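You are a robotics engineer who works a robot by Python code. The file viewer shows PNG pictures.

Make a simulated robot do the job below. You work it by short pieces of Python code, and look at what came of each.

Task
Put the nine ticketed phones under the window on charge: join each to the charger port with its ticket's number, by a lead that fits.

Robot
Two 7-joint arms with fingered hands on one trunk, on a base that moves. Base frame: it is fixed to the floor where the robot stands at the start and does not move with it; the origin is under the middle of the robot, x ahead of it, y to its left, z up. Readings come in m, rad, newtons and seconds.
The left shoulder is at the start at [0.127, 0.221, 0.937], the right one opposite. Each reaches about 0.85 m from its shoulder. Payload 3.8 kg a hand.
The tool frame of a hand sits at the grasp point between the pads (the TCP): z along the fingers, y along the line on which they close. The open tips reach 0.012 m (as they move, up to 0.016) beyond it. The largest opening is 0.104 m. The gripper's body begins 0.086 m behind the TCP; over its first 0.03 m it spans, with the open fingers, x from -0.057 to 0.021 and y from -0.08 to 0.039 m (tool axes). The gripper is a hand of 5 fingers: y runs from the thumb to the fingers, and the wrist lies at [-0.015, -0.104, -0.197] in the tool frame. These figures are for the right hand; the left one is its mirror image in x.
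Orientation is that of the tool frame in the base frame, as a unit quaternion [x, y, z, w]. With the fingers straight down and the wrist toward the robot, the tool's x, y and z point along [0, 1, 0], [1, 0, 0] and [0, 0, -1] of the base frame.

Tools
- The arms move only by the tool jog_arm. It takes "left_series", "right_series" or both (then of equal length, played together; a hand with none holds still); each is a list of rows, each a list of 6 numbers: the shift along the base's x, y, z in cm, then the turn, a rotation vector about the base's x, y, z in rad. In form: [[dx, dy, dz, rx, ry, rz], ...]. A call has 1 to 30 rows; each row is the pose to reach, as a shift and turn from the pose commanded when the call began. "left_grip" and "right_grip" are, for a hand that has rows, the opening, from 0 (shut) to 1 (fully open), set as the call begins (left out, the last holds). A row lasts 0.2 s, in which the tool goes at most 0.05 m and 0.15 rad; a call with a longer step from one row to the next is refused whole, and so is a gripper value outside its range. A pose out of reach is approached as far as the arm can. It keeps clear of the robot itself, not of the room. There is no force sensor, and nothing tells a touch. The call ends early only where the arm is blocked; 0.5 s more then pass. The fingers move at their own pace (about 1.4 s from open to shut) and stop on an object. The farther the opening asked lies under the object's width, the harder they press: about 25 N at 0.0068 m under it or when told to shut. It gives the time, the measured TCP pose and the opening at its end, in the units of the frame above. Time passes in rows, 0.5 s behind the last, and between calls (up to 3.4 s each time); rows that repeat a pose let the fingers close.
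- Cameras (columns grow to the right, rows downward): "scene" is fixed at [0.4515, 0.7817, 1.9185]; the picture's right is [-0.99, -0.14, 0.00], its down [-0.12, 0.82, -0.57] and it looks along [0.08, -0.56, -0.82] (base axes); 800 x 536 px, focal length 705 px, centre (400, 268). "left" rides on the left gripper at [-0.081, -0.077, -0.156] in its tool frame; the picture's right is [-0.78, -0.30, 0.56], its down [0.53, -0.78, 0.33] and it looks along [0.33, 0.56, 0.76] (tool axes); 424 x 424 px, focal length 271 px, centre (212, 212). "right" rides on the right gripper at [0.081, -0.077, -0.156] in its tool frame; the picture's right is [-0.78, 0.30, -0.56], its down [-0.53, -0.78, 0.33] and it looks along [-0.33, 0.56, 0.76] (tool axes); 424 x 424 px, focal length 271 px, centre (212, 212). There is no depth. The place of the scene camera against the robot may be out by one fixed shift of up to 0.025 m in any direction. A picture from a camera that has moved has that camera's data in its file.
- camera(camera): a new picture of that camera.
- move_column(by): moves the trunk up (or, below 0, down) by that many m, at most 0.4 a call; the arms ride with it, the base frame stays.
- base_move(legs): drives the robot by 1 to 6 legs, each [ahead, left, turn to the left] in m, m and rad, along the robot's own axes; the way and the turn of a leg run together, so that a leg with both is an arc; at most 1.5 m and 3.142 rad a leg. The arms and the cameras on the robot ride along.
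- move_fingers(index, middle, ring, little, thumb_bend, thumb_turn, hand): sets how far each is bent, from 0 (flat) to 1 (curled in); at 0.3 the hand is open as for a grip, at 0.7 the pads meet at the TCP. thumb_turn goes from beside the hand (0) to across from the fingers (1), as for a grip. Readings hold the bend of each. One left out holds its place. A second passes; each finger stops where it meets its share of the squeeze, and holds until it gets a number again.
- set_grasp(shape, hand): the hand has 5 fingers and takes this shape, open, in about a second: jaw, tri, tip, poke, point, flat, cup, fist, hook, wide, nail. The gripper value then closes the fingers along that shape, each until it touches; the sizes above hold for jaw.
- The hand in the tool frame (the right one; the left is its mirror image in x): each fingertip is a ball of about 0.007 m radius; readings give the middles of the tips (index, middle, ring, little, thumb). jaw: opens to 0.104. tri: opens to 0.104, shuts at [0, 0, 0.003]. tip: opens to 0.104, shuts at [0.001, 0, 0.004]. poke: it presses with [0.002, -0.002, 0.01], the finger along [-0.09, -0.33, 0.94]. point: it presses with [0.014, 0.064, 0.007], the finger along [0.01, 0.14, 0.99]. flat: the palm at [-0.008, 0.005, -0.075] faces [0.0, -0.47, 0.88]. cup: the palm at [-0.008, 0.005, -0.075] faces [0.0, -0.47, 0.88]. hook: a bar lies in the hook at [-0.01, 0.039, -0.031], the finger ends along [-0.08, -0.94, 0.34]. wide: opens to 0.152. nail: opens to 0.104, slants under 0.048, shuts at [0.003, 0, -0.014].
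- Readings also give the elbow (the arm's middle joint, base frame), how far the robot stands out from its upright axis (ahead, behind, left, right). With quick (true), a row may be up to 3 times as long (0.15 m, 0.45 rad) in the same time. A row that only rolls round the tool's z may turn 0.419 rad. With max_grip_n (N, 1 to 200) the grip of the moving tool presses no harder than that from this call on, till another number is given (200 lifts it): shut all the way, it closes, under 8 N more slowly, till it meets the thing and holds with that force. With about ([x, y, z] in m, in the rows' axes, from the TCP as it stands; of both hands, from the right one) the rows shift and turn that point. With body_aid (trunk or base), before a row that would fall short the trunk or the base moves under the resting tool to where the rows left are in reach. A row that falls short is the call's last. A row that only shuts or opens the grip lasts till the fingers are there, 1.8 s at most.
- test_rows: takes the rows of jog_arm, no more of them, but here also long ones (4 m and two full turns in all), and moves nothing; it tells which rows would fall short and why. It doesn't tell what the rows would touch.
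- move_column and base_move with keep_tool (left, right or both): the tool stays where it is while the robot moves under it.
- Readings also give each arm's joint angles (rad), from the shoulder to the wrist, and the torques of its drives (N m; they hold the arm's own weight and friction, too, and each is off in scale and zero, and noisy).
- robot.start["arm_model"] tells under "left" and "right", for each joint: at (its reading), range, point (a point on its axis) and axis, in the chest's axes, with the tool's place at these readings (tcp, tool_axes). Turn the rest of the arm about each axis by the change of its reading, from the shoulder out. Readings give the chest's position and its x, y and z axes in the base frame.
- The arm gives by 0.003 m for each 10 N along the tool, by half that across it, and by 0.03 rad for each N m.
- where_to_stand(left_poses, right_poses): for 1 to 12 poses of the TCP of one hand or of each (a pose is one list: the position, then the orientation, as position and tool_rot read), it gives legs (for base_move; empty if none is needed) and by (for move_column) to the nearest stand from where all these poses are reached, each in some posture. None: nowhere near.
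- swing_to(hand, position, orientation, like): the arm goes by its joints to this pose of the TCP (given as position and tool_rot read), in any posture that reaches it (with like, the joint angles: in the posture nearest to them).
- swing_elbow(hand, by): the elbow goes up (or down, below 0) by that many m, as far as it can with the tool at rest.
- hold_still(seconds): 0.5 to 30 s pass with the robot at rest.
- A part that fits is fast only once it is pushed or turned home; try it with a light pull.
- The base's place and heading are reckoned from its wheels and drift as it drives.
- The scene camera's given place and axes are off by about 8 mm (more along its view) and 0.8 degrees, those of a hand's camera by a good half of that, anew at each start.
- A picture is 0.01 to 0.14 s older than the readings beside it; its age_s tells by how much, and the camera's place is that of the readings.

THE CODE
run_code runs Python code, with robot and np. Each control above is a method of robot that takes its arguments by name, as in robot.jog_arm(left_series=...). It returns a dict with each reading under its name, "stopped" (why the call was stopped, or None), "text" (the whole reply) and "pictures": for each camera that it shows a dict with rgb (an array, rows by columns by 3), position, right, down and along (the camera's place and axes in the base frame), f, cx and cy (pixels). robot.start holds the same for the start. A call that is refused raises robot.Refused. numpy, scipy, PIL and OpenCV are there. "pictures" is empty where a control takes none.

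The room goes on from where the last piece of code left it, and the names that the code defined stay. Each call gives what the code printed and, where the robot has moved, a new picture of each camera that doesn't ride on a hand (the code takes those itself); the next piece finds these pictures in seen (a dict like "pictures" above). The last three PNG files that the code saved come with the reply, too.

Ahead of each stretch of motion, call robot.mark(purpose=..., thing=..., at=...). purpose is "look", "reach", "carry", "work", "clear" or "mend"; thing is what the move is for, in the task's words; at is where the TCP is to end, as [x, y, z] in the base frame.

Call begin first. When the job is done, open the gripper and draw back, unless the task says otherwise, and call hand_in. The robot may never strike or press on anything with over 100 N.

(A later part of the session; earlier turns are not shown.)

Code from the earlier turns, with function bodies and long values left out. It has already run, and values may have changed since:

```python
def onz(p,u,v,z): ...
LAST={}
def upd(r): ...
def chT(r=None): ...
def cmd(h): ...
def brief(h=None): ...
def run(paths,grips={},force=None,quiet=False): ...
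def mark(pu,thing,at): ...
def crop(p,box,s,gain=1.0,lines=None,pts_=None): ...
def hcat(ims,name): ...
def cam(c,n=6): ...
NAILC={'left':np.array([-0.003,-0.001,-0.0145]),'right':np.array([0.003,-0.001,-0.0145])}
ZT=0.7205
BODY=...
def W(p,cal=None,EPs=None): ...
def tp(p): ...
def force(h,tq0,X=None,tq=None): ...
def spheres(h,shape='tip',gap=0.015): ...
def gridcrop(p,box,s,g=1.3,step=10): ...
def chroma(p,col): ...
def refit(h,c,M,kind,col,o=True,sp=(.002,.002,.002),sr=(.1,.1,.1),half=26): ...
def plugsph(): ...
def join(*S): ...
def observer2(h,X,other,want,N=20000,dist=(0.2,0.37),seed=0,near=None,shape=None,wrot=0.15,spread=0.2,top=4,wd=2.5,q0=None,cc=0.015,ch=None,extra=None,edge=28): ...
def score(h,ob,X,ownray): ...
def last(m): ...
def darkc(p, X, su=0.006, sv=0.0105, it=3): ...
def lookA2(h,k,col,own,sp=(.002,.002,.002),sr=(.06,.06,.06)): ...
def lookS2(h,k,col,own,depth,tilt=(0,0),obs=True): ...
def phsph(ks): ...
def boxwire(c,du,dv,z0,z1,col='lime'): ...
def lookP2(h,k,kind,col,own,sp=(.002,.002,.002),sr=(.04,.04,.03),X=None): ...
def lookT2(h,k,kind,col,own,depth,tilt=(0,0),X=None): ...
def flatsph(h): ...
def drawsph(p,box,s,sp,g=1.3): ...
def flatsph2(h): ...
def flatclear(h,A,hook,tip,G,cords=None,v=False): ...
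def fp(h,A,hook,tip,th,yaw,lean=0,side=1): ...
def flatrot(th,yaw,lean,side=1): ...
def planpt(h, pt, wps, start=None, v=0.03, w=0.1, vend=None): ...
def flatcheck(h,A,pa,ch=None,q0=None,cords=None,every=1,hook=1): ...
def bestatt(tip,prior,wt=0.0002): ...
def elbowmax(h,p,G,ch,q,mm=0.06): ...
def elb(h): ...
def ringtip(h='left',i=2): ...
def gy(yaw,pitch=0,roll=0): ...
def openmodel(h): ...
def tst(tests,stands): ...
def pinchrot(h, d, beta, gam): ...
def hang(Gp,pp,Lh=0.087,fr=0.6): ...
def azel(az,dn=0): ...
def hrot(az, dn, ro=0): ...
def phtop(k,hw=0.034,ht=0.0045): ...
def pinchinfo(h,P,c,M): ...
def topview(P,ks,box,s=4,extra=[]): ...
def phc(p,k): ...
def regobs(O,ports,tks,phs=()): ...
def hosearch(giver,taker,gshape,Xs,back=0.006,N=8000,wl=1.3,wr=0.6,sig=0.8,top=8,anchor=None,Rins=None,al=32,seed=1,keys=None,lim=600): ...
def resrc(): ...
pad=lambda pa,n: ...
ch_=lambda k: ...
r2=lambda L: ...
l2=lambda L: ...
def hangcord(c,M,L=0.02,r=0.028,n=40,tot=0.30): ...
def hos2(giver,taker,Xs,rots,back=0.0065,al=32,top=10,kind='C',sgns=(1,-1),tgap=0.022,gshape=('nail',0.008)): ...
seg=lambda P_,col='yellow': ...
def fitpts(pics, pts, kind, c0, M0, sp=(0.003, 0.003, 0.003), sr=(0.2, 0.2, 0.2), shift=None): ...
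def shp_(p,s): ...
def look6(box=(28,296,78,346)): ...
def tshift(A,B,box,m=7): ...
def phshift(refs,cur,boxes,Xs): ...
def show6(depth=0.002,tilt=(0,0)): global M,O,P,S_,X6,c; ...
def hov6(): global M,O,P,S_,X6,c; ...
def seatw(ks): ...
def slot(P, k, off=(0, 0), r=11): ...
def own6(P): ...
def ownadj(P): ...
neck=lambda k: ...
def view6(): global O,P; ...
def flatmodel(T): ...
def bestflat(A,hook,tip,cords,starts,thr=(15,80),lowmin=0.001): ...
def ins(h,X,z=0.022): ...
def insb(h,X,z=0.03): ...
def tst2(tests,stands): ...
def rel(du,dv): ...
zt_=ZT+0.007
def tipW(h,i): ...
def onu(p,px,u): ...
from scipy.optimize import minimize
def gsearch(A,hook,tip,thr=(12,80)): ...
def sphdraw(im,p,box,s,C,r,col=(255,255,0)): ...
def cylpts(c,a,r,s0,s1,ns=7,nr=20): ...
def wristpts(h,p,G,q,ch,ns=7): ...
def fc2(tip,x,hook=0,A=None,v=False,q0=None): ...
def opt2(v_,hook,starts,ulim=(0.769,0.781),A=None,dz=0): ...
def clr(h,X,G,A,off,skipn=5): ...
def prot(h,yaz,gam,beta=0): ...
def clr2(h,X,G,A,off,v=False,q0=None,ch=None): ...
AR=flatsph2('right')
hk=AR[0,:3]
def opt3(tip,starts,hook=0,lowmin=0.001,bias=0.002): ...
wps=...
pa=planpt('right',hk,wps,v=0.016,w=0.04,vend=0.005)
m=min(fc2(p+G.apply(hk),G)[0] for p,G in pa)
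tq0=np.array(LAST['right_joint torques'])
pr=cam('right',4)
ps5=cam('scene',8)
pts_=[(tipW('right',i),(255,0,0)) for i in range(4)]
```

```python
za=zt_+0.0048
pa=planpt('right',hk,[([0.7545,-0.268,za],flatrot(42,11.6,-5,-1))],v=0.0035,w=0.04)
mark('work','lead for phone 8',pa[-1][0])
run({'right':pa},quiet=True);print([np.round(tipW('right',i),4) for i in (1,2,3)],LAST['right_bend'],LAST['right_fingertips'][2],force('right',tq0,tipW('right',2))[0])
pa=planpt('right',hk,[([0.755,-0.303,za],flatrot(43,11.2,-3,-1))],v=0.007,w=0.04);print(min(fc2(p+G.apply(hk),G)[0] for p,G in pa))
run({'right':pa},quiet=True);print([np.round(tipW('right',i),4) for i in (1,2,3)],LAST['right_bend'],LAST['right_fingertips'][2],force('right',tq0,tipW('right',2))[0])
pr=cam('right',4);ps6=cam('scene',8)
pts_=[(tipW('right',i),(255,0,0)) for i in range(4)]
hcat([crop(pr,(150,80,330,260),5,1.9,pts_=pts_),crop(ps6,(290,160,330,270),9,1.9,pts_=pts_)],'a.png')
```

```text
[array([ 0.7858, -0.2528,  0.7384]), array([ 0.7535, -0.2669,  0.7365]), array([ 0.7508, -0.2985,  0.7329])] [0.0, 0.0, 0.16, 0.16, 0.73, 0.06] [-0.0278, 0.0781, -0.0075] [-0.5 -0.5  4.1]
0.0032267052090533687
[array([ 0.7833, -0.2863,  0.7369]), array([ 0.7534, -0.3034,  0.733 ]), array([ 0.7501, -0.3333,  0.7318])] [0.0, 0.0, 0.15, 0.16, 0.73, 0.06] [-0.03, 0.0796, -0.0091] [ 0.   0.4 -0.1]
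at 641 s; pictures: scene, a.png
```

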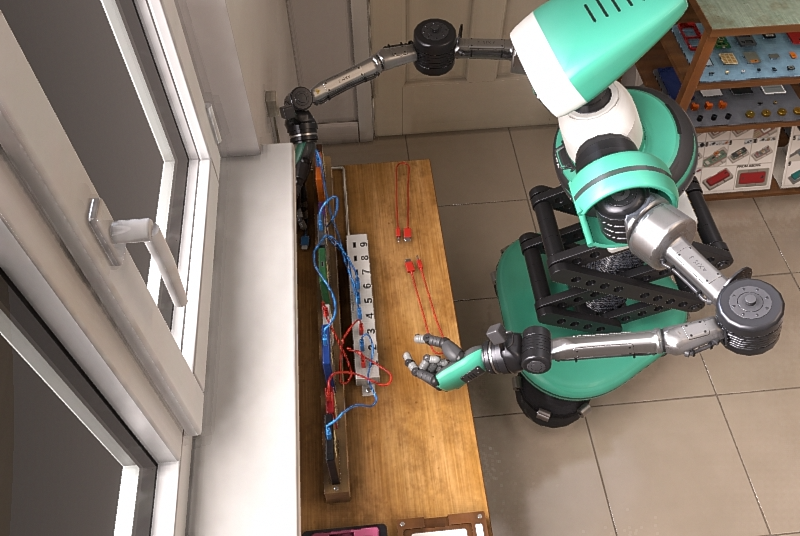

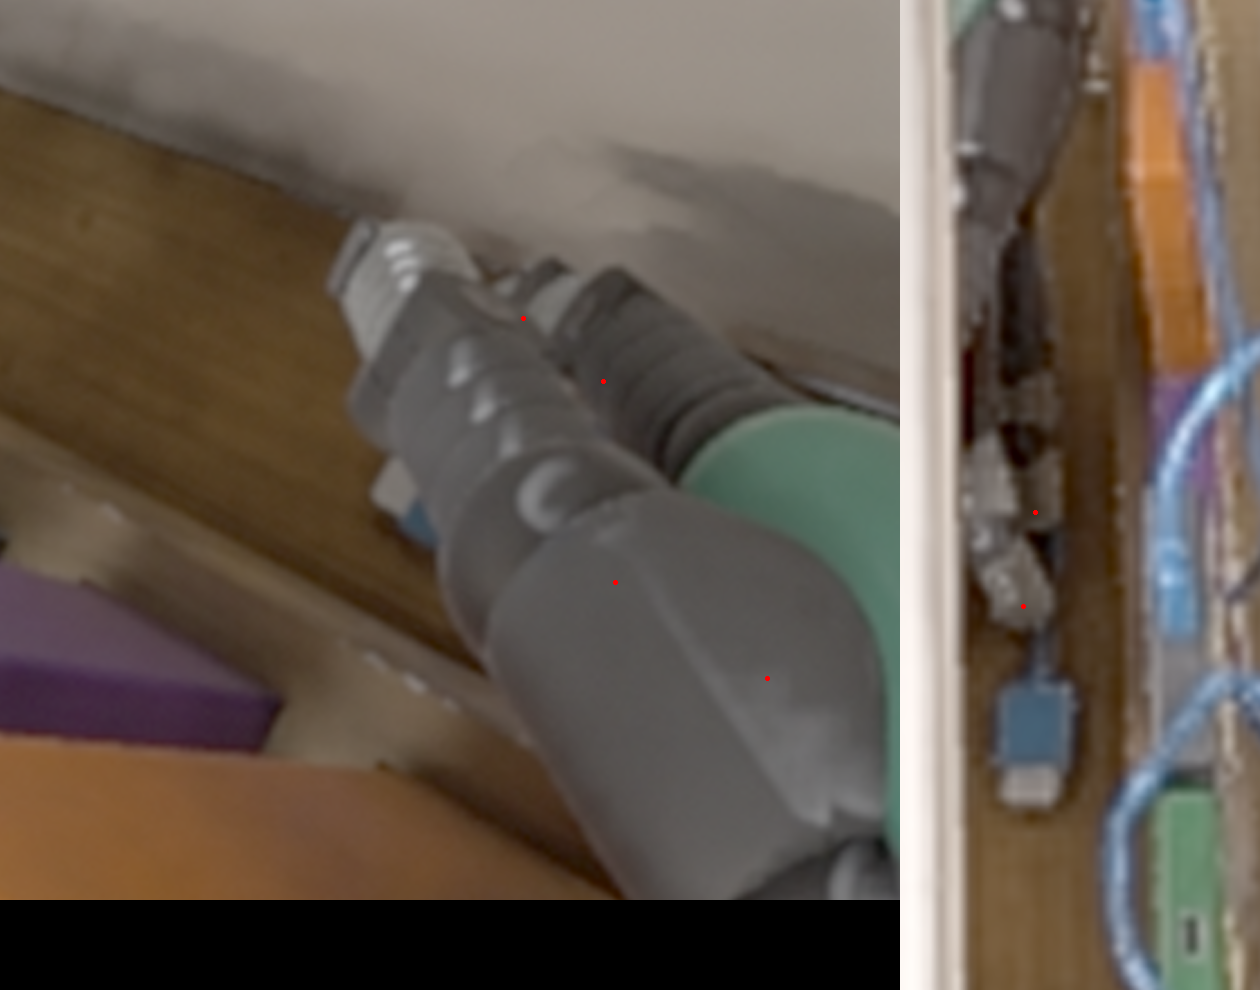

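```python
for px in[(304.5,240.3),(303.9,247.5),(305.5,232)]: print(np.round(onz(W(ps6),*px,ZT+0.006),4))
for tip in([0.754,-0.254,zt_+0.006],[0.754,-0.246,zt_+0.006],[0.754,-0.240,zt_+0.002],[0.754,-0.240,zt_+0.011],[0.758,-0.240,zt_+0.002]):
    opt3(tip,[(41,11,-7),(43,12,2),(50,10,0),(36,9,-8)],lowmin=0.001-(tip[2]-zt_))
A0=AR.copy();AR=flatmodel([[0.0115,0.097,-0.025],[-0.0104,0.1065,-0.0189],[-0.0327,0.0985,-0.0235],[-0.051,0.066,-0.0258],[0.0399,0.0555,-0.0474]])
for tip in([0.775,-0.254,zt_+0.004],[0.775,-0.243,zt_+0.001],[0.775,-0.243,zt_+0.01]):
    opt3(tip,[(41,11,-7),(43,12,2),(50,10,0),(36,9,-8)],lowmin=0.001-(tip[2]-zt_))
AR=A0
```

```text
[ 0.7521 -0.2718  0.7265]
[ 0.7537 -0.2526  0.7265]
[ 0.7495 -0.2942  0.7265]
[ 0.754 -0.254  0.734] [ 38.7   9.1 -13.6] rack 7.4(20) wall 6.0(35) ph5 5.2(107) ph7 4.9(107) box 7.9(106) mains 11.0(106) low -2.4(1) e0.000
[ 0.754 -0.246  0.734] [ 36.5   7.6 -12.4] rack 9.2(20) wall 6.3(35) ph5 4.8(107) ph7 4.3(107) box 7.3(106) mains 8.1(106) low -3.7(1) e0.000
[ 0.754 -0.24   0.73 ] [ 42.1   6.2 -10.5] rack 12.7(20) wall 4.6(35) sill 6.3(35) ph5 2.7(107) box 5.1(106) mains 9.0(106) low -0.8(1) e0.000
[ 0.754 -0.24   0.738] [ 34.4   7.3 -12.4] rack 9.7(20) wall 6.7(35) ph5 4.5(107) ph7 4.4(107) box 8.1(106) mains 8.4(106) low -4.8(1) e0.000
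[ 0.758 -0.24   0.73 ] [41.9  7.7 -9.2] rack 14.9(20) wall 5.6(35) sill 6.9(35) ph5 2.9(107) box 5.2(106) mains 9.4(106) low -0.9(1) e0.000
[ 0.775 -0.254  0.732] [36.7  9.2 -9. ] rack 10.5(20) wall 8.6(3) ph5 5.6(107) ph7 5.4(107) box 8.2(106) mains 11.5(106) low 3.6(1) e0.000
[ 0.775 -0.243  0.728] [35.   6.6 -1.7] rack 12.7(29) wall 14.8(2) ph5 4.2(107) ph7 4.4(107) box 7.8(106) mains 6.6(106) low 0.5(1) e0.000
[ 0.775 -0.243  0.738] [33.3  6.9 -1.6] rack 14.3(20) wall 14.8(2) ph5 5.9(107) ph7 3.4(107) box 6.7(106) mains 8.1(106) low -0.5(1) e0.000
at 641 s; pictures: none, as the robot has not moved
```

```python
T=np.array(LAST['right_fingertips']);T[2]=[-0.0298,0.0821,-0.0105]
# little tip estimate: 0 ->(-.055,.0756,-.036) .11->(-.0518,.0683,-.0283) .16->(-.051,.066,-.0258) .3->(-.043,.057,-.019)
A0=AR.copy()
for lt,nm in(([-0.0465,0.060,-0.021],.25),([-0.044,0.055,-0.018],.32)):
    T[3]=lt;AR=flatmodel(T.tolist());print(nm)
    for tip in([0.751,-0.26,zt_+0.0115],[0.750,-0.241,zt_+0.011],[0.750,-0.241,zt_-0.001],[0.752,-0.26,zt_-0.001],[0.756,-0.28,zt_-0.001]):
        b=opt3(tip,[(41,9,-7),(38,8,-10)],lowmin=0.001-(tip[2]-zt_) if tip[2]>zt_ else 0.003);G=flatrot(*b[1],-1);print('      little',np.round(np.array(tip)+G.apply(AR[1,:3]-AR[0,:3]),4))
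AR=A0
```

```text
0.25
[ 0.751 -0.26   0.739] [36.8  7.9 -0.7] rack 7.0(1) ph5 5.0(25) ph7 5.0(107) box 8.9(106) mains 12.5(106) low 0.8(1) e0.000
      little [ 0.7405 -0.2877  0.7398]
[ 0.75  -0.241  0.738] [33.7  5.1 -1.3] rack 7.2(1) ph5 5.1(107) ph7 3.3(107) box 6.5(106) mains 6.4(106) low -0.7(1) e0.000
      little [ 0.7407 -0.2691  0.7378]
[ 0.75  -0.241  0.726] [39.8  4.5 -9.9] rack 5.2(1) wall 7.6(35) sill 15.5(35) ph5 3.3(107) ph7 11.7(107) box 5.5(106) mains 5.2(106) low 3.3(1) e0.000
      little [ 0.7387 -0.2682  0.7298]
[ 0.752 -0.26   0.726] [41.   8.4 -9.7] rack 5.4(1) wall 11.7(3) ph5 5.4(107) ph7 4.3(107) box 6.9(106) mains 9.8(106) low 3.0(2) e0.000
      little [ 0.7389 -0.2863  0.7304]
[ 0.756 -0.28   0.726] [42.6 11.3 -2.4] rack 9.7(20) wall 10.9(3) ph5 8.8(25) ph7 5.2(31) box 9.1(106) mains 14.1(106) low 3.9(1) e0.000
      little [ 0.7435 -0.3066  0.7304]
0.32
[ 0.751 -0.26   0.739] [35.2  6.3  5.6] rack 3.8(1) ph5 1.8(25) ph7 3.6(107) box 6.0(106) mains 10.0(106) low 2.2(1) e0.000
      little [ 0.7373 -0.2883  0.7412]
[ 0.75  -0.241  0.738] [33.5  4.   4.4] rack 3.7(1) wall 15.1(106) ph5 5.3(25) ph7 4.8(107) box 4.8(106) mains 4.1(106) low 1.5(1) e0.000
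      little [ 0.7372 -0.2697  0.74  ]
[ 0.75  -0.241  0.726] [36.6  4.   4.7] rack 3.8(1) wall 14.6(106) ph5 3.2(107) ph7 5.6(107) box 5.3(106) mains 4.2(106) low 3.0(1) e0.000
      little [ 0.7373 -0.2696  0.7295]
[ 0.752 -0.26   0.726] [40.2  7.4  5.8] rack 4.4(1) ph5 2.3(25) ph7 3.9(107) box 5.9(106) mains 9.2(106) low 4.7(1) e0.000
      little [ 0.7379 -0.2878  0.7312]
[ 0.756 -0.28   0.726] [41.5 10.4  3.7] rack 6.5(1) wall 13.6(2) ph5 4.4(25) ph7 4.7(107) box 8.5(106) mains 13.9(106) low 5.7(1) e0.000
      little [ 0.74   -0.3065  0.7322]
at 641 s; pictures: none, as the robot has not moved
```

```python
mark('reach','lead for phone 8',cmd('right')[0])
upd(robot.move_fingers(little=0.27,hand='right'));print(LAST['right_bend'],LAST['right_fingertips']);AR=flatsph2('right');AR[35,3]=0.021;hk=AR[0,:3]
for tip in([0.755,-0.285,zt_+0.0125],[0.755,-0.268,zt_+0.0125],[0.755,-0.251,zt_+0.0115],[0.755,-0.251,zt_+0.004],[0.755,-0.27,zt_+0.004],[0.755,-0.29,zt_+0.004]):
    b=opt3(tip,[(41,9,-7),(38,8,-10)],lowmin=0.0,bias=0.002);G=flatrot(*b[1],-1);print('      little',np.round(np.array(tip)+G.apply(AR[1,:3]-AR[0,:3]),4))
```

```text
[0.0, 0.0, 0.15, 0.29, 0.73, 0.06] [[0.0115, 0.097, -0.025], [-0.0104, 0.1065, -0.0189], [-0.03, 0.0796, -0.0091], [-0.0482, 0.0571, -0.0199], [0.0399, 0.0555, -0.0474]]
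[ 0.755 -0.285  0.74 ] [37.5 10.5 -4.1] rack 8.5(1) wall 8.8(3) ph5 10.9(25) ph7 6.9(107) box 10.0(106) low 0.6(1) e0.000
      little [ 0.742  -0.313   0.7406]
[ 0.755 -0.268  0.74 ] [38.9 11.5 -1.3] rack 8.8(1) wall 10.1(2) ph5 7.7(25) ph7 6.4(31) box 10.1(106) mains 15.8(106) low 1.1(1) e0.000
      little [ 0.7423 -0.2961  0.7411]
[ 0.755 -0.251  0.739] [36.7  9.7 -6.3] rack 8.2(1) wall 7.8(3) ph5 5.3(107) ph7 5.3(107) box 8.2(106) mains 11.3(106) low 0.5(1) e0.000
      little [ 0.7417 -0.2789  0.7395]
[ 0.755 -0.251  0.732] [39.2  9.3 -8.2] rack 7.9(1) wall 6.6(3) ph5 3.4(107) ph7 5.5(107) box 7.2(106) mains 8.6(106) low 2.0(1) e0.000
      little [ 0.7414 -0.2787  0.7335]
[ 0.755 -0.27   0.732] [40.7 11.7 -4.9] rack 7.7(1) wall 7.6(3) ph5 8.6(31) ph7 5.6(107) box 9.7(106) mains 14.8(106) low 2.4(1) e0.000
      little [ 0.7412 -0.2975  0.7339]
[ 0.755 -0.29   0.732] [40.6 11.6 -4.3] rack 7.9(1) wall 8.0(3) ph5 10.8(25) ph7 5.5(31) box 9.7(106) low 2.3(1) e0.000
      little [ 0.7414 -0.3176  0.7338]
at 642 s; pictures: scene
```

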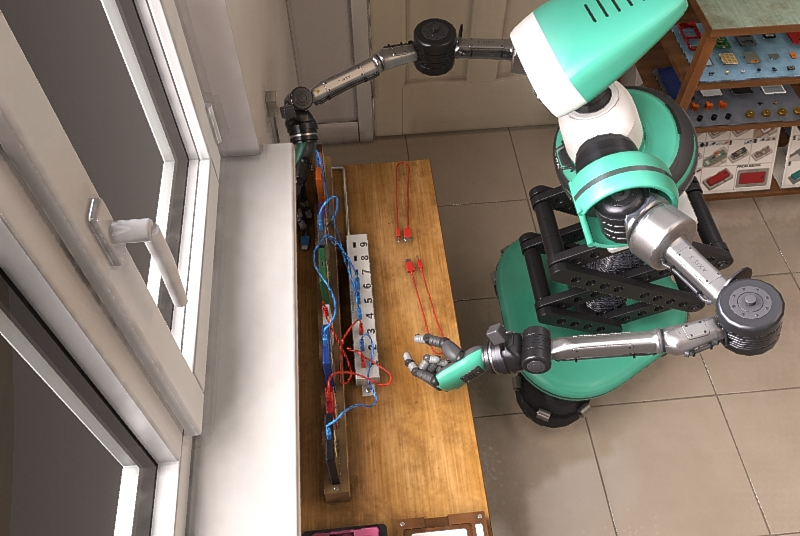

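```python
wps=[([0.755,-0.297,zt_+0.013],flatrot(40,11,-3,-1)),([0.755,-0.272,zt_+0.013],flatrot(38.3,10.9,-2,-1)),([0.755,-0.251,zt_+0.012],flatrot(36.7,9.6,-2.5,-1))]
pa=planpt('right',hk,wps,v=0.008,w=0.03,vend=0.004)
for p,G in pa[1::2]+pa[-1:]: fc2(p+G.apply(hk),G,0,None,True)
fc2([0.755,-0.251,zt_+0.004],(38,9.4,-2.5),0,None,True)
m=min(fc2(p+G.apply(hk),G)[0] for p,G in pa);print(m)
if m>0.003:
    mark('reach','lead for phone 8',pa[-1][0]);run({'right':pa});tq0=np.array(LAST['right_joint torques'])
    pr=cam('right',4);ps7=cam('scene',8);print([np.round(tipW('right',i),4) for i in (1,2,3)])
    pts_=[(tipW('right',i),(255,0,0)) for i in range(4)]
    hcat([crop(pr,(0,0,424,424),2,1.6,pts_=pts_),crop(ps7,(290,200,330,260),15,1.9,pts_=pts_)],'a.png')
```

```text
[ 0.755 -0.299  0.74 ]  rack 8.3(1) wall 9.2(3) ph5 10.5(25) ph7 6.6(31) box 8.1(106) low 2.1(1) e0.000
[ 0.755 -0.283  0.74 ]  rack 8.7(1) wall 9.6(3) ph5 9.2(25) ph7 6.4(31) box 8.7(106) low 1.2(1) e0.000
[ 0.755 -0.268  0.74 ]  rack 9.0(1) wall 10.0(3) ph5 9.0(25) ph7 7.2(107) box 8.6(106) mains 14.3(106) low 0.7(1) e0.000
[ 0.755 -0.253  0.74 ]  rack 9.3(1) wall 10.2(3) ph5 6.3(107) ph7 6.8(107) box 8.5(106) mains 11.8(106) low 0.1(1) e0.000
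[ 0.755 -0.251  0.74 ]  rack 9.4(1) wall 10.3(3) ph5 4.7(107) ph7 6.3(107) box 8.6(106) mains 11.3(106) low 0.1(1) e0.000
[ 0.755 -0.251  0.732] [38.   9.4 -2.5] rack 9.5(1) wall 10.2(3) ph5 2.2(107) ph7 2.5(107) box 9.0(106) mains 10.2(106) low 0.7(1) e0.000
0.0046519570677806266
right at [ 0.6958 -0.2649  0.798 ] off mm [ 1.3  0.5 -0.2] mrad [-0. -0. -1.] gap 0.0387 idx [ 0.0115  0.097  -0.025 ] thb [ 0.0399  0.0555 -0.0474] q [ 1.96  0.16 -1.57  0.65 -0.66  1.23 -2.74] tq [17.33 -0.97  5.48  1.46  0.91 -0.21 -0.05]
[array([ 0.7855, -0.2329,  0.7457]), array([ 0.7564, -0.2506,  0.7393]), array([ 0.7417, -0.2782,  0.7401])]
at 644 s; pictures: scene, a.png
```

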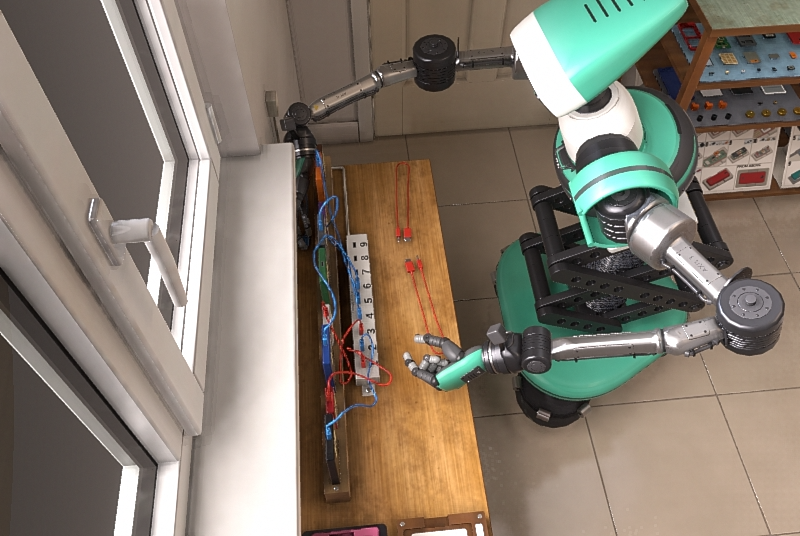

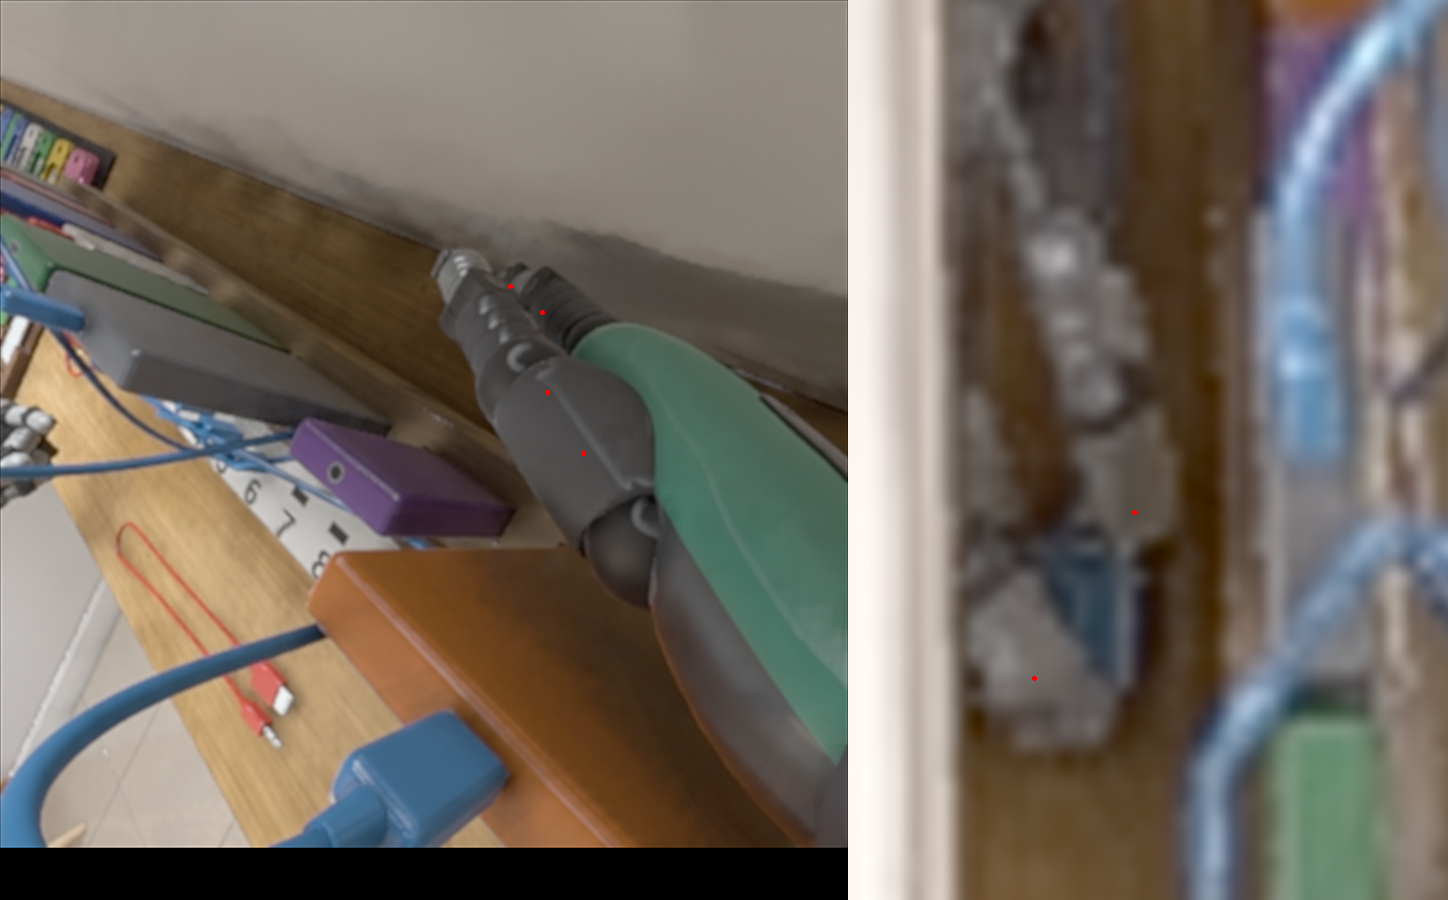

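```python
zb=zt_+0.0025
pa=planpt('right',hk,[([0.7545,-0.251,zb],flatrot(38,8.7,-2.5,-1))],v=0.0035,w=0.04)
for p,G in pa[-1:]: fc2(p+G.apply(hk),G,0,None,True)
mark('work','lead for phone 8',pa[-1][0])
run({'right':pa},quiet=True);print([np.round(tipW('right',i),4) for i in (1,2,3)],LAST['right_bend'],LAST['right_fingertips'][2],force('right',tq0,tipW('right',2))[0])
ps8=cam('scene',6)
pa=planpt('right',hk,[([0.755,-0.27,zb],flatrot(39.5,10.3,-2,-1)),([0.755,-0.292,zb],flatrot(40.5,10.8,-1,-1))],v=0.006,w=0.04);print(min(fc2(p+G.apply(hk),G)[0] for p,G in pa))
run({'right':pa},quiet=True);print([np.round(tipW('right',i),4) for i in (1,2,3)],LAST['right_bend'],LAST['right_fingertips'][2],force('right',tq0,tipW('right',2))[0])
pr=cam('right',4);ps9=cam('scene',8)
pts_=[(tipW('right',i),(255,0,0)) for i in range(4)]
hcat([crop(pr,(150,80,330,260),5,1.9,pts_=pts_),crop(ps8,(290,160,330,270),9,1.9),crop(ps9,(290,160,330,270),9,1.9,pts_=pts_)],'a.png')
```

```text
[ 0.754 -0.251  0.73 ]  rack 9.3(1) wall 11.0(3) ph5 3.3(107) ph7 3.1(107) box 7.0(106) mains 8.7(106) low 0.7(1) e0.000
[array([ 0.7821, -0.2329,  0.7382]), array([ 0.7535, -0.2503,  0.7327]), array([ 0.739 , -0.279 ,  0.7335])] [0.0, 0.0, 0.15, 0.31, 0.73, 0.06] [-0.029, 0.0799, -0.009] [0.1 0.4 0.8]
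0.0026170334837557836
[array([ 0.7865, -0.2755,  0.7376]), array([ 0.7572, -0.2931,  0.7332]), array([ 0.7457, -0.3205,  0.7331])] [0.0, 0.0, 0.16, 0.27, 0.73, 0.06] [-0.029, 0.0791, -0.0094] [-1.5  0.3  1.8]
at 647 s; pictures: scene, a.png
```

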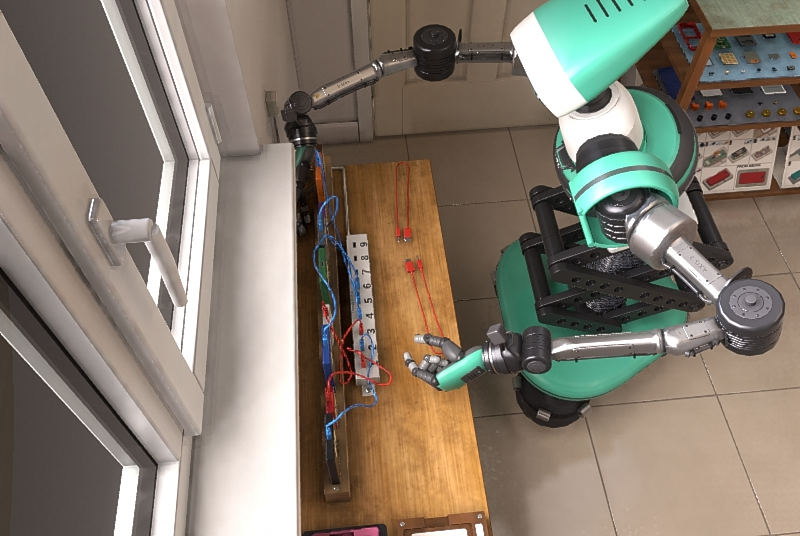

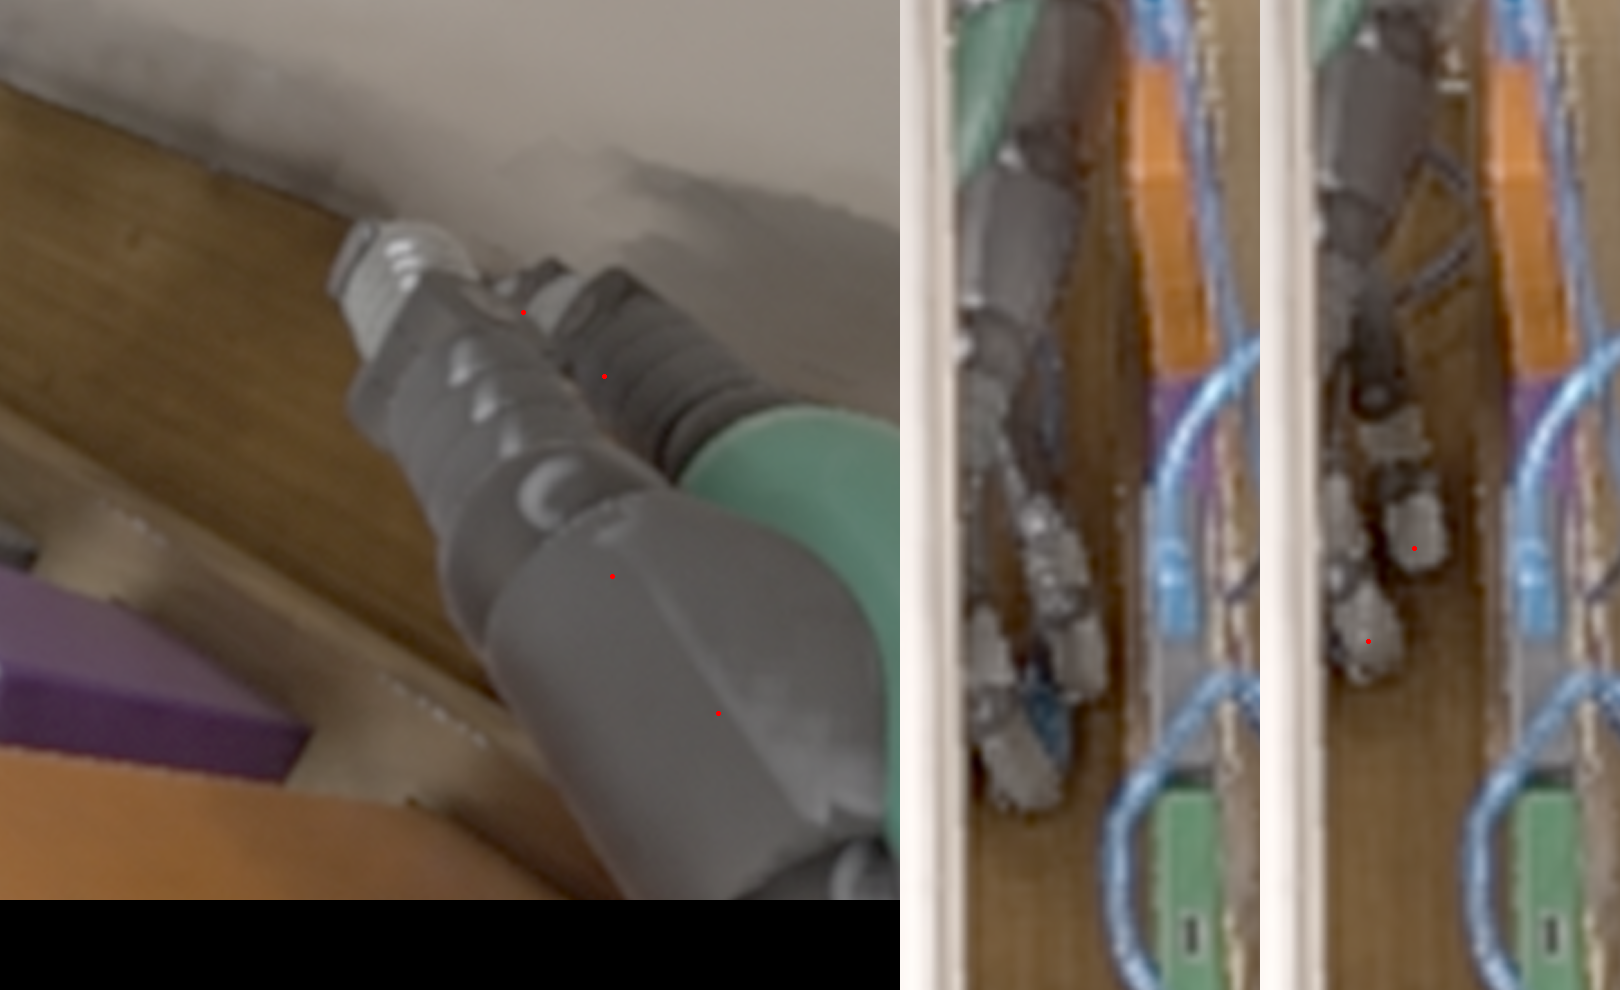

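```python
ps9=cam('scene',12)
pl=cam('left',5)
hcat([gridcrop(ps9,(292,160,328,245),12,2.2,5),crop(pr,(190,150,424,424),4,1.9)],'a.png')
for px in[(305,192),(313,186),(313,180),(308,176)]: print(px,[np.round(onz(W(ps9),*px,z),3).tolist() for z in(ZT+0.002,ZT+0.02)])
```

```text
(305, 192) [[0.749, -0.412, 0.722], [0.747, -0.396, 0.741]]
(313, 186) [[0.73, -0.429, 0.722], [0.729, -0.412, 0.741]]
(313, 180) [[0.73, -0.447, 0.722], [0.729, -0.43, 0.741]]
(308, 176) [[0.741, -0.461, 0.722], [0.739, -0.444, 0.741]]
at 647 s; pictures: a.png
```

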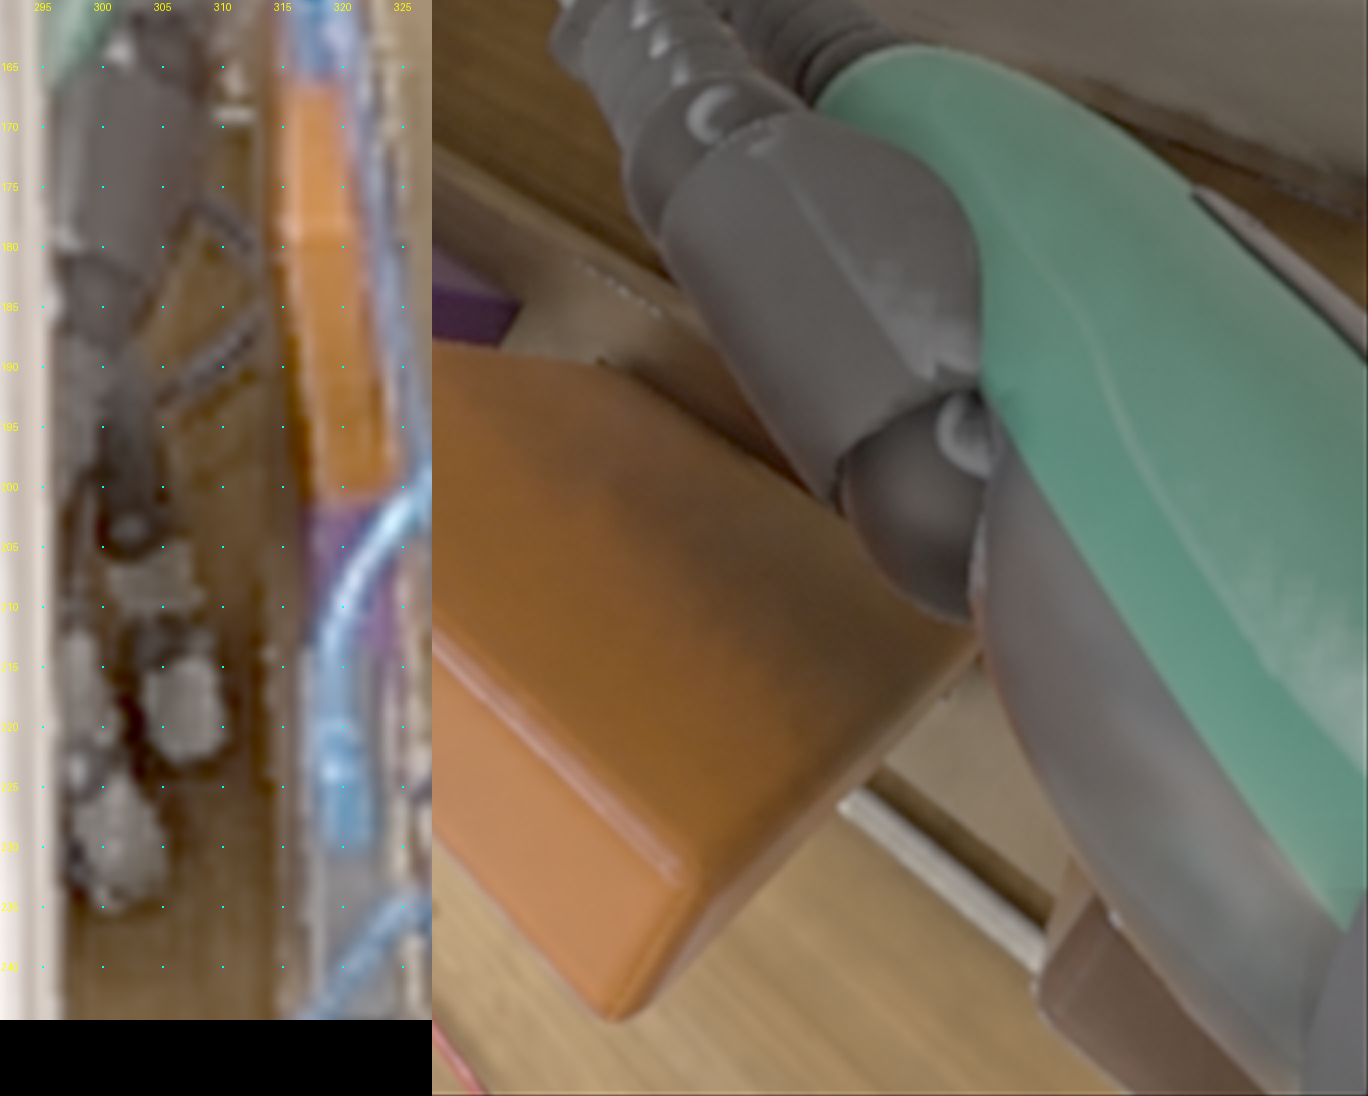

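```python
wps=[([0.756,-0.294,zt_+0.017],flatrot(39.5,11.5,-1,-1)),([0.756,-0.33,zt_+0.032],flatrot(39,12.5,2,-1)),([0.757,-0.39,zt_+0.05],flatrot(41,13,4,-1)),([0.758,-0.47,zt_+0.06],flatrot(48,13,4,-1))]
pa=planpt('right',hk,wps,v=0.016,w=0.05)
for p,G in pa: fc2(p+G.apply(hk),G,0,None,True)
```

```text
[ 0.756 -0.293  0.738]  rack 9.6(1) wall 9.6(2) ph5 9.0(25) ph7 7.2(31) box 8.4(106) low 1.6(1) e0.000
[ 0.756 -0.3    0.75 ]  rack 9.9(1) wall 9.2(2) ph5 8.7(25) ph7 6.2(31) box 10.1(107) low 1.2(1) e0.000
[ 0.756 -0.314  0.755]  rack 10.1(1) wall 9.5(2) ph5 11.3(24) ph7 6.0(31) box 10.6(107) low 1.0(1) e0.000
[ 0.756 -0.329  0.759]  rack 10.3(1) wall 9.7(2) ph5 14.1(24) ph7 7.6(31) box 12.5(107) low 0.9(1) e0.000
[ 0.756 -0.343  0.764]  rack 10.5(1) wall 9.7(2) ph7 9.4(30) box 14.7(107) low 0.9(1) e0.000
[ 0.756 -0.358  0.769]  rack 10.8(1) wall 9.6(2) ph7 14.4(30) box 15.4(39) low 1.1(1) e0.000
[ 0.757 -0.372  0.773]  rack 11.5(1) wall 9.3(2) box 12.2(39) low 1.4(1) e0.000
[ 0.757 -0.387  0.777]  rack 12.7(1) wall 9.1(2) box 9.9(39) low 1.7(1) e0.000
[ 0.757 -0.402  0.78 ]  rack 14.2(1) wall 8.9(2) box 9.0(39) mains 15.9(37) low 2.1(1) e0.000
[ 0.757 -0.417  0.782]  rack 15.9(1) wall 8.7(2) box 11.6(38) mains 14.0(37) low 2.7(1) e0.000
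[ 0.758 -0.432  0.784]  wall 8.5(2) box 11.6(38) mains 13.7(37) low 3.3(1) e0.000
[ 0.758 -0.447  0.786]  wall 8.3(2) mains 8.6(10) low 4.1(1) e0.000
[ 0.758 -0.462  0.787]  wall 8.0(2) box 15.3(23) mains 4.1(10) low 4.2(2) e0.000
[ 0.758 -0.47   0.788]  wall 7.9(2) box 15.3(23) mains 1.0(9) low 3.8(2) e0.000
at 647 s; pictures: none, as the robot has not moved
```

```python
wps=[([0.756,-0.294,zt_+0.017],flatrot(39.5,11.5,-1,-1)),([0.756,-0.33,zt_+0.032],flatrot(39,12.5,2,-1)),([0.754,-0.39,zt_+0.052],flatrot(41,12.5,4,-1)),([0.748,-0.47,zt_+0.07],flatrot(48,12,4,-1))]
pa=planpt('right',hk,wps,v=0.018,w=0.05);m=min(fc2(p+G.apply(hk),G)[0] for p,G in pa);print(m)
if m>0.005:
    mark('look','lead for phone 8',pa[-1][0]);run({'right':pa})
    pr=cam('right',6);ps10=cam('scene',10)
    hcat([gridcrop(pr,(90,60,290,220),6,2.0,20),gridcrop(ps10,(292,160,328,245),11,2.2,5)],'a.png')
```

```text
0.005993670666838553
right at [ 0.6874 -0.4739  0.8568] off mm [2.2 0.4 1.5] mrad [-2. -1. -3.] gap 0.0387 idx [ 0.0115  0.097  -0.025 ] thb [ 0.0399  0.0555 -0.0474] q [ 2.13  0.53 -1.6   0.79 -0.78  1.55 -2.79] tq [17.21 -1.68  6.2   0.79  0.84 -0.24 -0.08]
at 651 s; pictures: scene, a.png
```

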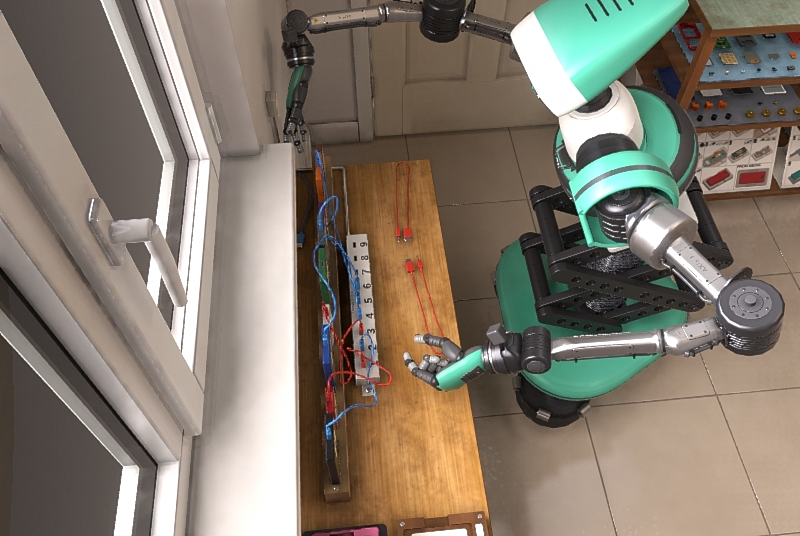

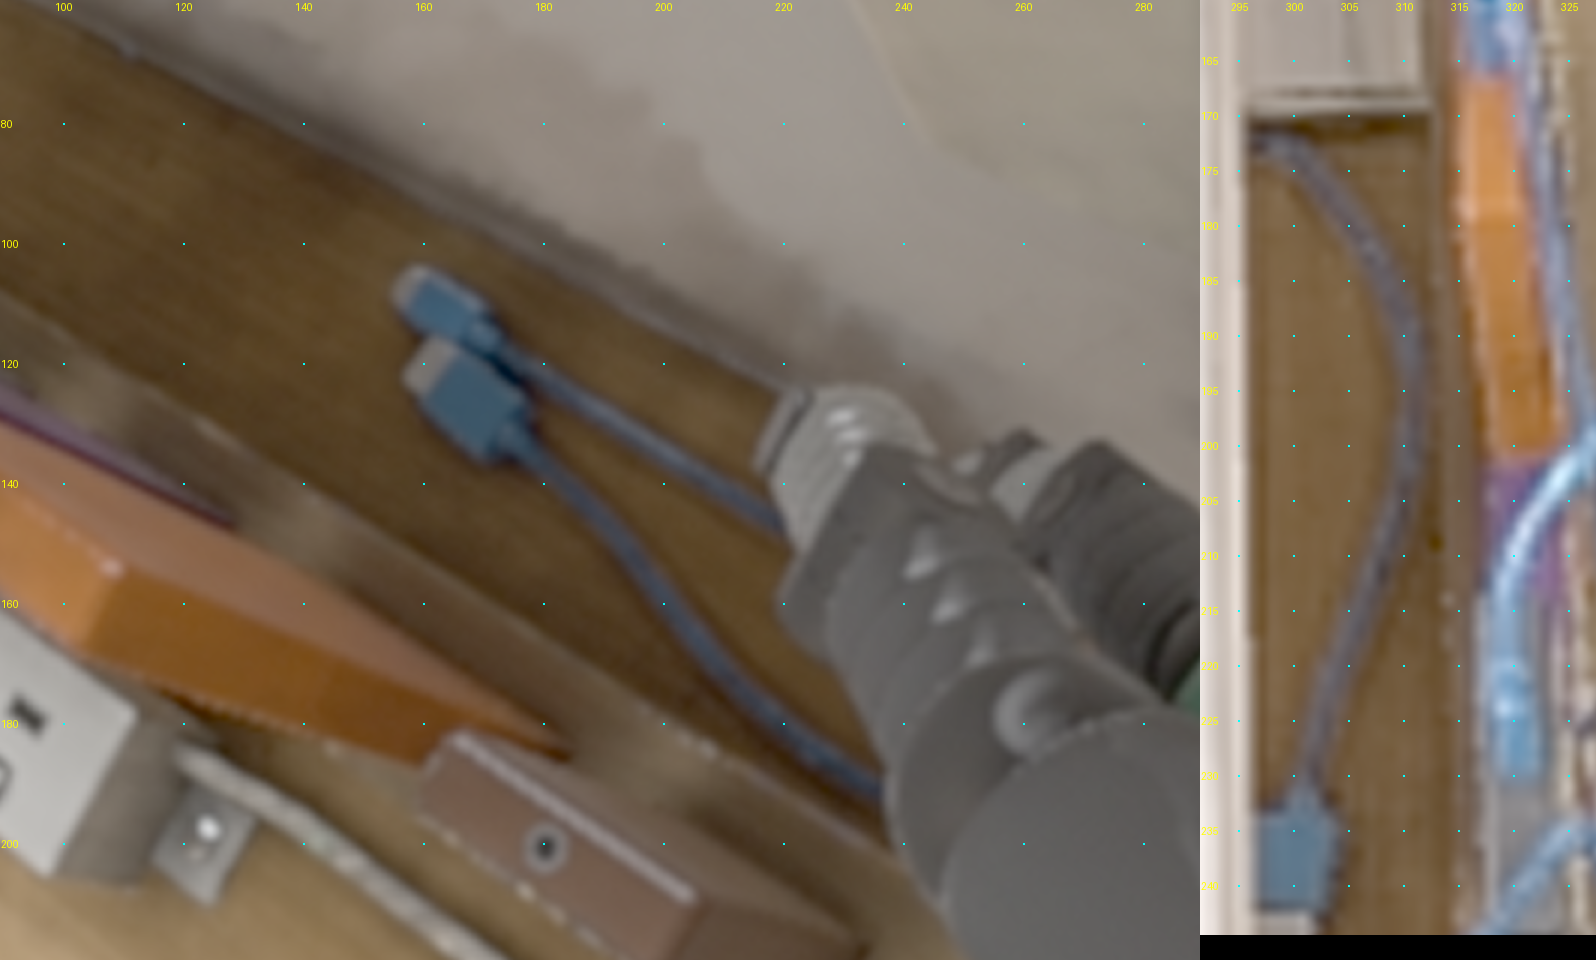

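```python
print(LAST['clock']); brief('right')
for nm,px,z in[('A',(168,126.5),.0075),('A nose',(160,119),.006),('A tail',(176,135),.005),('C',(163.5,110.5),.006),('C nose',(157.5,106),.004),('near',(195,153),.003),('near',(215,177),.002),('near',(235,190),.002),('far',(190,129),.002),('far',(218,146),.002)]: print(nm,np.round(onz(W(pr),*px,ZT+z),4))
print('scene A',np.round(onz(W(ps10),300,237.3,ZT+0.0075),4))
qR=np.array(LAST['right_joint angles']);chN=chT()
AN=spheres('right','nail',0.044)
for v_ in(-0.275,-0.29,-0.31):
    for yaz in(95,103,110):
        best=None
        for s in([752,-12,0],[760,-20,3]):
            f=lambda x:-clr2('right',[x[0]/1000,v_,ZT+0.0078],prot('right',yaz,x[1],x[2]),AN,NAILC['right'])+0.002*max(0,abs(x[2])-3)
            s=np.array(s,float);r_=minimize(f,s,method='Nelder-Mead',options=dict(xatol=0.3,fatol=1e-4,initial_simplex=np.array([s,s+[5,0,0],s+[0,6,0],s+[0,0,3]])))
            if best is None or r_.fun<best.fun: best=r_
        x=best.x;print(yaz,np.round(x[1:]),end=' ');clr2('right',[x[0]/1000,v_,ZT+0.0078],prot('right',yaz,x[1],x[2]),AN,NAILC['right'],True)
```

```text
650.6
right at [ 0.6874 -0.4739  0.8568] off mm [2.2 0.4 1.5] mrad [-2. -1. -3.] gap 0.0387 idx [ 0.0115  0.097  -0.025 ] thb [ 0.0399  0.0555 -0.0474] q [ 2.13  0.53 -1.6   0.79 -0.78  1.55 -2.79] tq [17.21 -1.68  6.2   0.79  0.84 -0.24 -0.08]
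A [ 0.7626 -0.279   0.728 ]
A nose [ 0.7662 -0.2593  0.7265]
A tail [ 0.7583 -0.2956  0.7255]
C [ 0.7787 -0.2573  0.7265]
C nose [ 0.7804 -0.2421  0.7245]
near [ 0.7507 -0.3345  0.7235]
near [ 0.7379 -0.3768  0.7225]
near [ 0.7373 -0.4087  0.7225]
far [ 0.7746 -0.3082  0.7225]
far [ 0.773  -0.3578  0.7225]
scene A [ 0.7613 -0.2797  0.728 ]
95 [-13.   2.] [ 0.752 -0.275  0.728] table 8.5(6) rack 1.5(5) wall 1.4(8) ph9 4.1(16) ph5 -0.6(107) e0.000 [ 2.  -0.1 -1.7  0.3 -0.9  1.1  1.7]
103 [-19.   0.] [ 0.755 -0.275  0.728] table 10.2(6) rack -1.9(5) wall 4.3(8) ph9 0.7(15) ph5 -1.9(107) e0.000 [ 2.  -0.1 -1.7  0.5 -0.9  1.1  1.6]
110 [-25.   2.] [ 0.76  -0.275  0.728] table 10.9(6) rack -5.2(5) wall 5.7(11) ph9 -2.2(15) ph5 -5.2(27) e0.000 [ 2.  -0.  -1.6  0.5 -0.9  1.1  1.4]
95 [-12.   1.] [ 0.749 -0.29   0.728] table 8.5(6) rack 1.1(5) wall 4.0(8) ph9 4.1(15) ph5 0.2(27) e0.000 [ 2.  -0.  -1.7  0.5 -0.9  1.1  1.8]
103 [-21.  -3.] [ 0.761 -0.29   0.728] table 12.0(6) rack -0.5(5) wall -0.3(8) ph9 4.7(15) ph5 -0.5(27) ph7 3.2(27) e0.000 [ 2.   0.1 -1.6  0.6 -0.9  1.   1.5]
110 [-22.   0.] [ 0.763 -0.29   0.728] table 11.0(6) rack -2.4(5) wall 0.2(11) ph9 4.6(15) ph5 -2.4(27) ph7 -2.4(27) e0.000 [ 2.  -0.1 -1.6  0.3 -0.9  1.2  1.3]
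95 [-8. -3.] [ 0.748 -0.31   0.728] table 9.3(6) rack 3.6(2) wall 3.6(8) ph5 3.7(27) ph7 5.9(27) e0.000 [ 2.  -0.  -1.7  0.4 -0.8  1.2  1.7]
103 [-14.   0.] [ 0.756 -0.31   0.728] table 9.4(6) rack 1.1(5) wall 1.1(8) ph5 5.1(27) ph7 1.1(27) box 7.3(106) e0.000 [ 2.  -0.1 -1.7  0.3 -0.9  1.2  1.5]
110 [-19.   3.] [ 0.76  -0.31   0.728] table 9.3(6) rack -3.1(2) wall 2.2(11) ph9 10.2(2) ph5 2.8(15) ph7 -3.1(27) box 6.2(106) e0.000 [ 2.  -0.1 -1.7  0.2 -0.9  1.3  1.3]
at 651 s; pictures: none, as the robot has not moved
```

```python
def tipmodel(gap):
    g=gap/2+0.007;f=gap/0.104
    F=[(0.006*f,g,0.004,.007),(0.002+0.004*f,g+0.011*(1-f)-0.001*f,-0.012,.008),(0.004+0.003*f,g+0.018*(1-f)-0.008*f,-0.033,.009),(0,-g,0.003,.0075),(0,-g-0.008*(1-f),-0.023,.0095)]
    return np.array(F+BODY)
def optz(gap,ball,yazs,free_u=False):
    A=tipmodel(gap)
    for yaz in yazs:
        best=None
        for s in([0,-8,0],[0,2,0]):
            X=lambda x:np.array(ball)+[x[0]/1000*free_u,0,0]
            f=lambda x:-clr2('right',X(x),prot('right',yaz,x[1],x[2]),A,A[0,:3])+0.002*max(0,abs(x[2])-1.5)
            s=np.array(s,float);r_=minimize(f,s,method='Nelder-Mead',options=dict(xatol=0.3,fatol=1e-4,initial_simplex=np.array([s,s+[5,0,0],s+[0,6,0],s+[0,0,1]])))
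            if best is None or r_.fun<best.fun: best=r_
        x=best.x;print(gap,yaz,np.round(x[1:]),end=' ');clr2('right',X(x),prot('right',yaz,x[1],x[2]),A,A[0,:3],True)
optz(0.104,[0.757,-0.247,zt_],(80,88,96),True)
optz(0.104,[0.757,-0.247,zt_],(75,82,90))
optz(0.015,[0.757,-0.30,zt_],(85,95,103),True)
optz(0.015,[0.757,-0.32,zt_],(85,95,103),True)
optz(0.015,[0.757,-0.36,zt_],(85,95,103),True)
```

```text
0.104 80 [-3.  1.] [ 0.751 -0.247  0.728] rack -0.1(4) wall -0.1(18) ph5 -0.0(107) e0.000 [ 2.1  0.1 -1.8  0.6 -0.9  1.1  2.1]
0.104 88 [-8.  1.] [ 0.749 -0.247  0.728] rack 7.9(2) wall 1.9(14) ph9 10.7(15) ph5 1.5(107) e0.000 [ 2.1  0.  -1.7  0.6 -0.9  1.1  2. ]
0.104 96 [-14.   1.] [ 0.748 -0.247  0.728] rack 4.0(2) wall 1.6(8) ph9 8.8(15) ph5 1.1(27) e0.000 [ 2.   0.1 -1.7  0.6 -0.9  1.1  1.8]
0.104 75 [-1.  1.] [ 0.757 -0.247  0.728] rack -3.7(4) wall -3.7(18) ph5 -0.8(107) e0.000 [ 2.1  0.1 -1.8  0.7 -0.9  1.   2.3]
0.104 82 [-7.  1.] [ 0.757 -0.247  0.728] rack 6.6(21) wall -1.7(14) ph5 -1.7(107) e0.000 [ 2.1  0.1 -1.8  0.7 -0.9  1.   2.1]
0.104 90 [-14.   1.] [ 0.757 -0.247  0.728] rack 11.4(21) wall -2.3(8) ph9 11.6(15) ph5 -2.3(107) e0.000 [ 2.1  0.1 -1.8  0.7 -0.9  1.   1.9]
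0.015 85 [-5.  1.] [ 0.749 -0.3    0.728] rack 4.7(21) wall 2.3(18) ph5 1.5(107) box 9.9(106) e0.000 [ 2.1  0.1 -1.8  0.6 -0.9  1.1  2. ]
0.015 95 [-10.   1.] [ 0.753 -0.3    0.728] rack 6.6(2) wall 3.4(8) ph5 3.2(27) box 3.4(106) e0.000 [ 2.   0.  -1.7  0.5 -0.9  1.2  1.8]
0.015 103 [-16.   1.] [ 0.759 -0.3    0.728] rack 7.1(2) wall 2.7(8) ph5 2.8(17) box 2.7(106) e0.000 [ 2.   0.  -1.7  0.5 -0.9  1.2  1.6]
0.015 85 [-6.  1.] [ 0.75  -0.32   0.728] rack 5.4(21) wall 1.8(14) ph5 1.9(17) box 1.8(106) e0.000 [ 2.1  0.1 -1.8  0.7 -0.9  1.1  2. ]
0.015 95 [-13.   1.] [ 0.758 -0.32   0.728] rack 9.6(2) wall 1.1(8) ph5 1.1(17) box 1.1(106) e0.000 [ 2.   0.1 -1.7  0.7 -0.9  1.1  1.8]
0.015 103 [-19.   0.] [ 0.762 -0.32   0.728] rack 8.8(2) wall 1.5(8) ph5 1.5(17) ph7 11.9(27) box 1.6(106) e0.000 [ 2.   0.2 -1.7  0.7 -0.9  1.1  1.6]
0.015 85 [-5.  0.] [ 0.749 -0.36   0.728] rack 4.1(21) wall 2.4(18) ph5 6.3(16) ph7 2.4(22) box 6.9(107) e0.000 [ 2.1  0.3 -1.7  0.8 -0.9  1.1  2. ]
0.015 95 [-9.  1.] [ 0.751 -0.36   0.728] rack 5.6(2) wall 4.3(8) ph5 5.0(16) ph7 3.7(17) box 3.7(107) e0.000 [ 2.   0.2 -1.7  0.7 -0.9  1.2  1.8]
0.015 103 [-16.  -1.] [ 0.758 -0.36   0.728] rack 6.4(2) wall 3.1(8) ph5 3.1(15) ph7 3.3(17) box 3.2(106) mains 11.3(107) e0.000 [ 2.   0.2 -1.7  0.7 -0.9  1.2  1.6]
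at 651 s; pictures: none, as the robot has not moved
```

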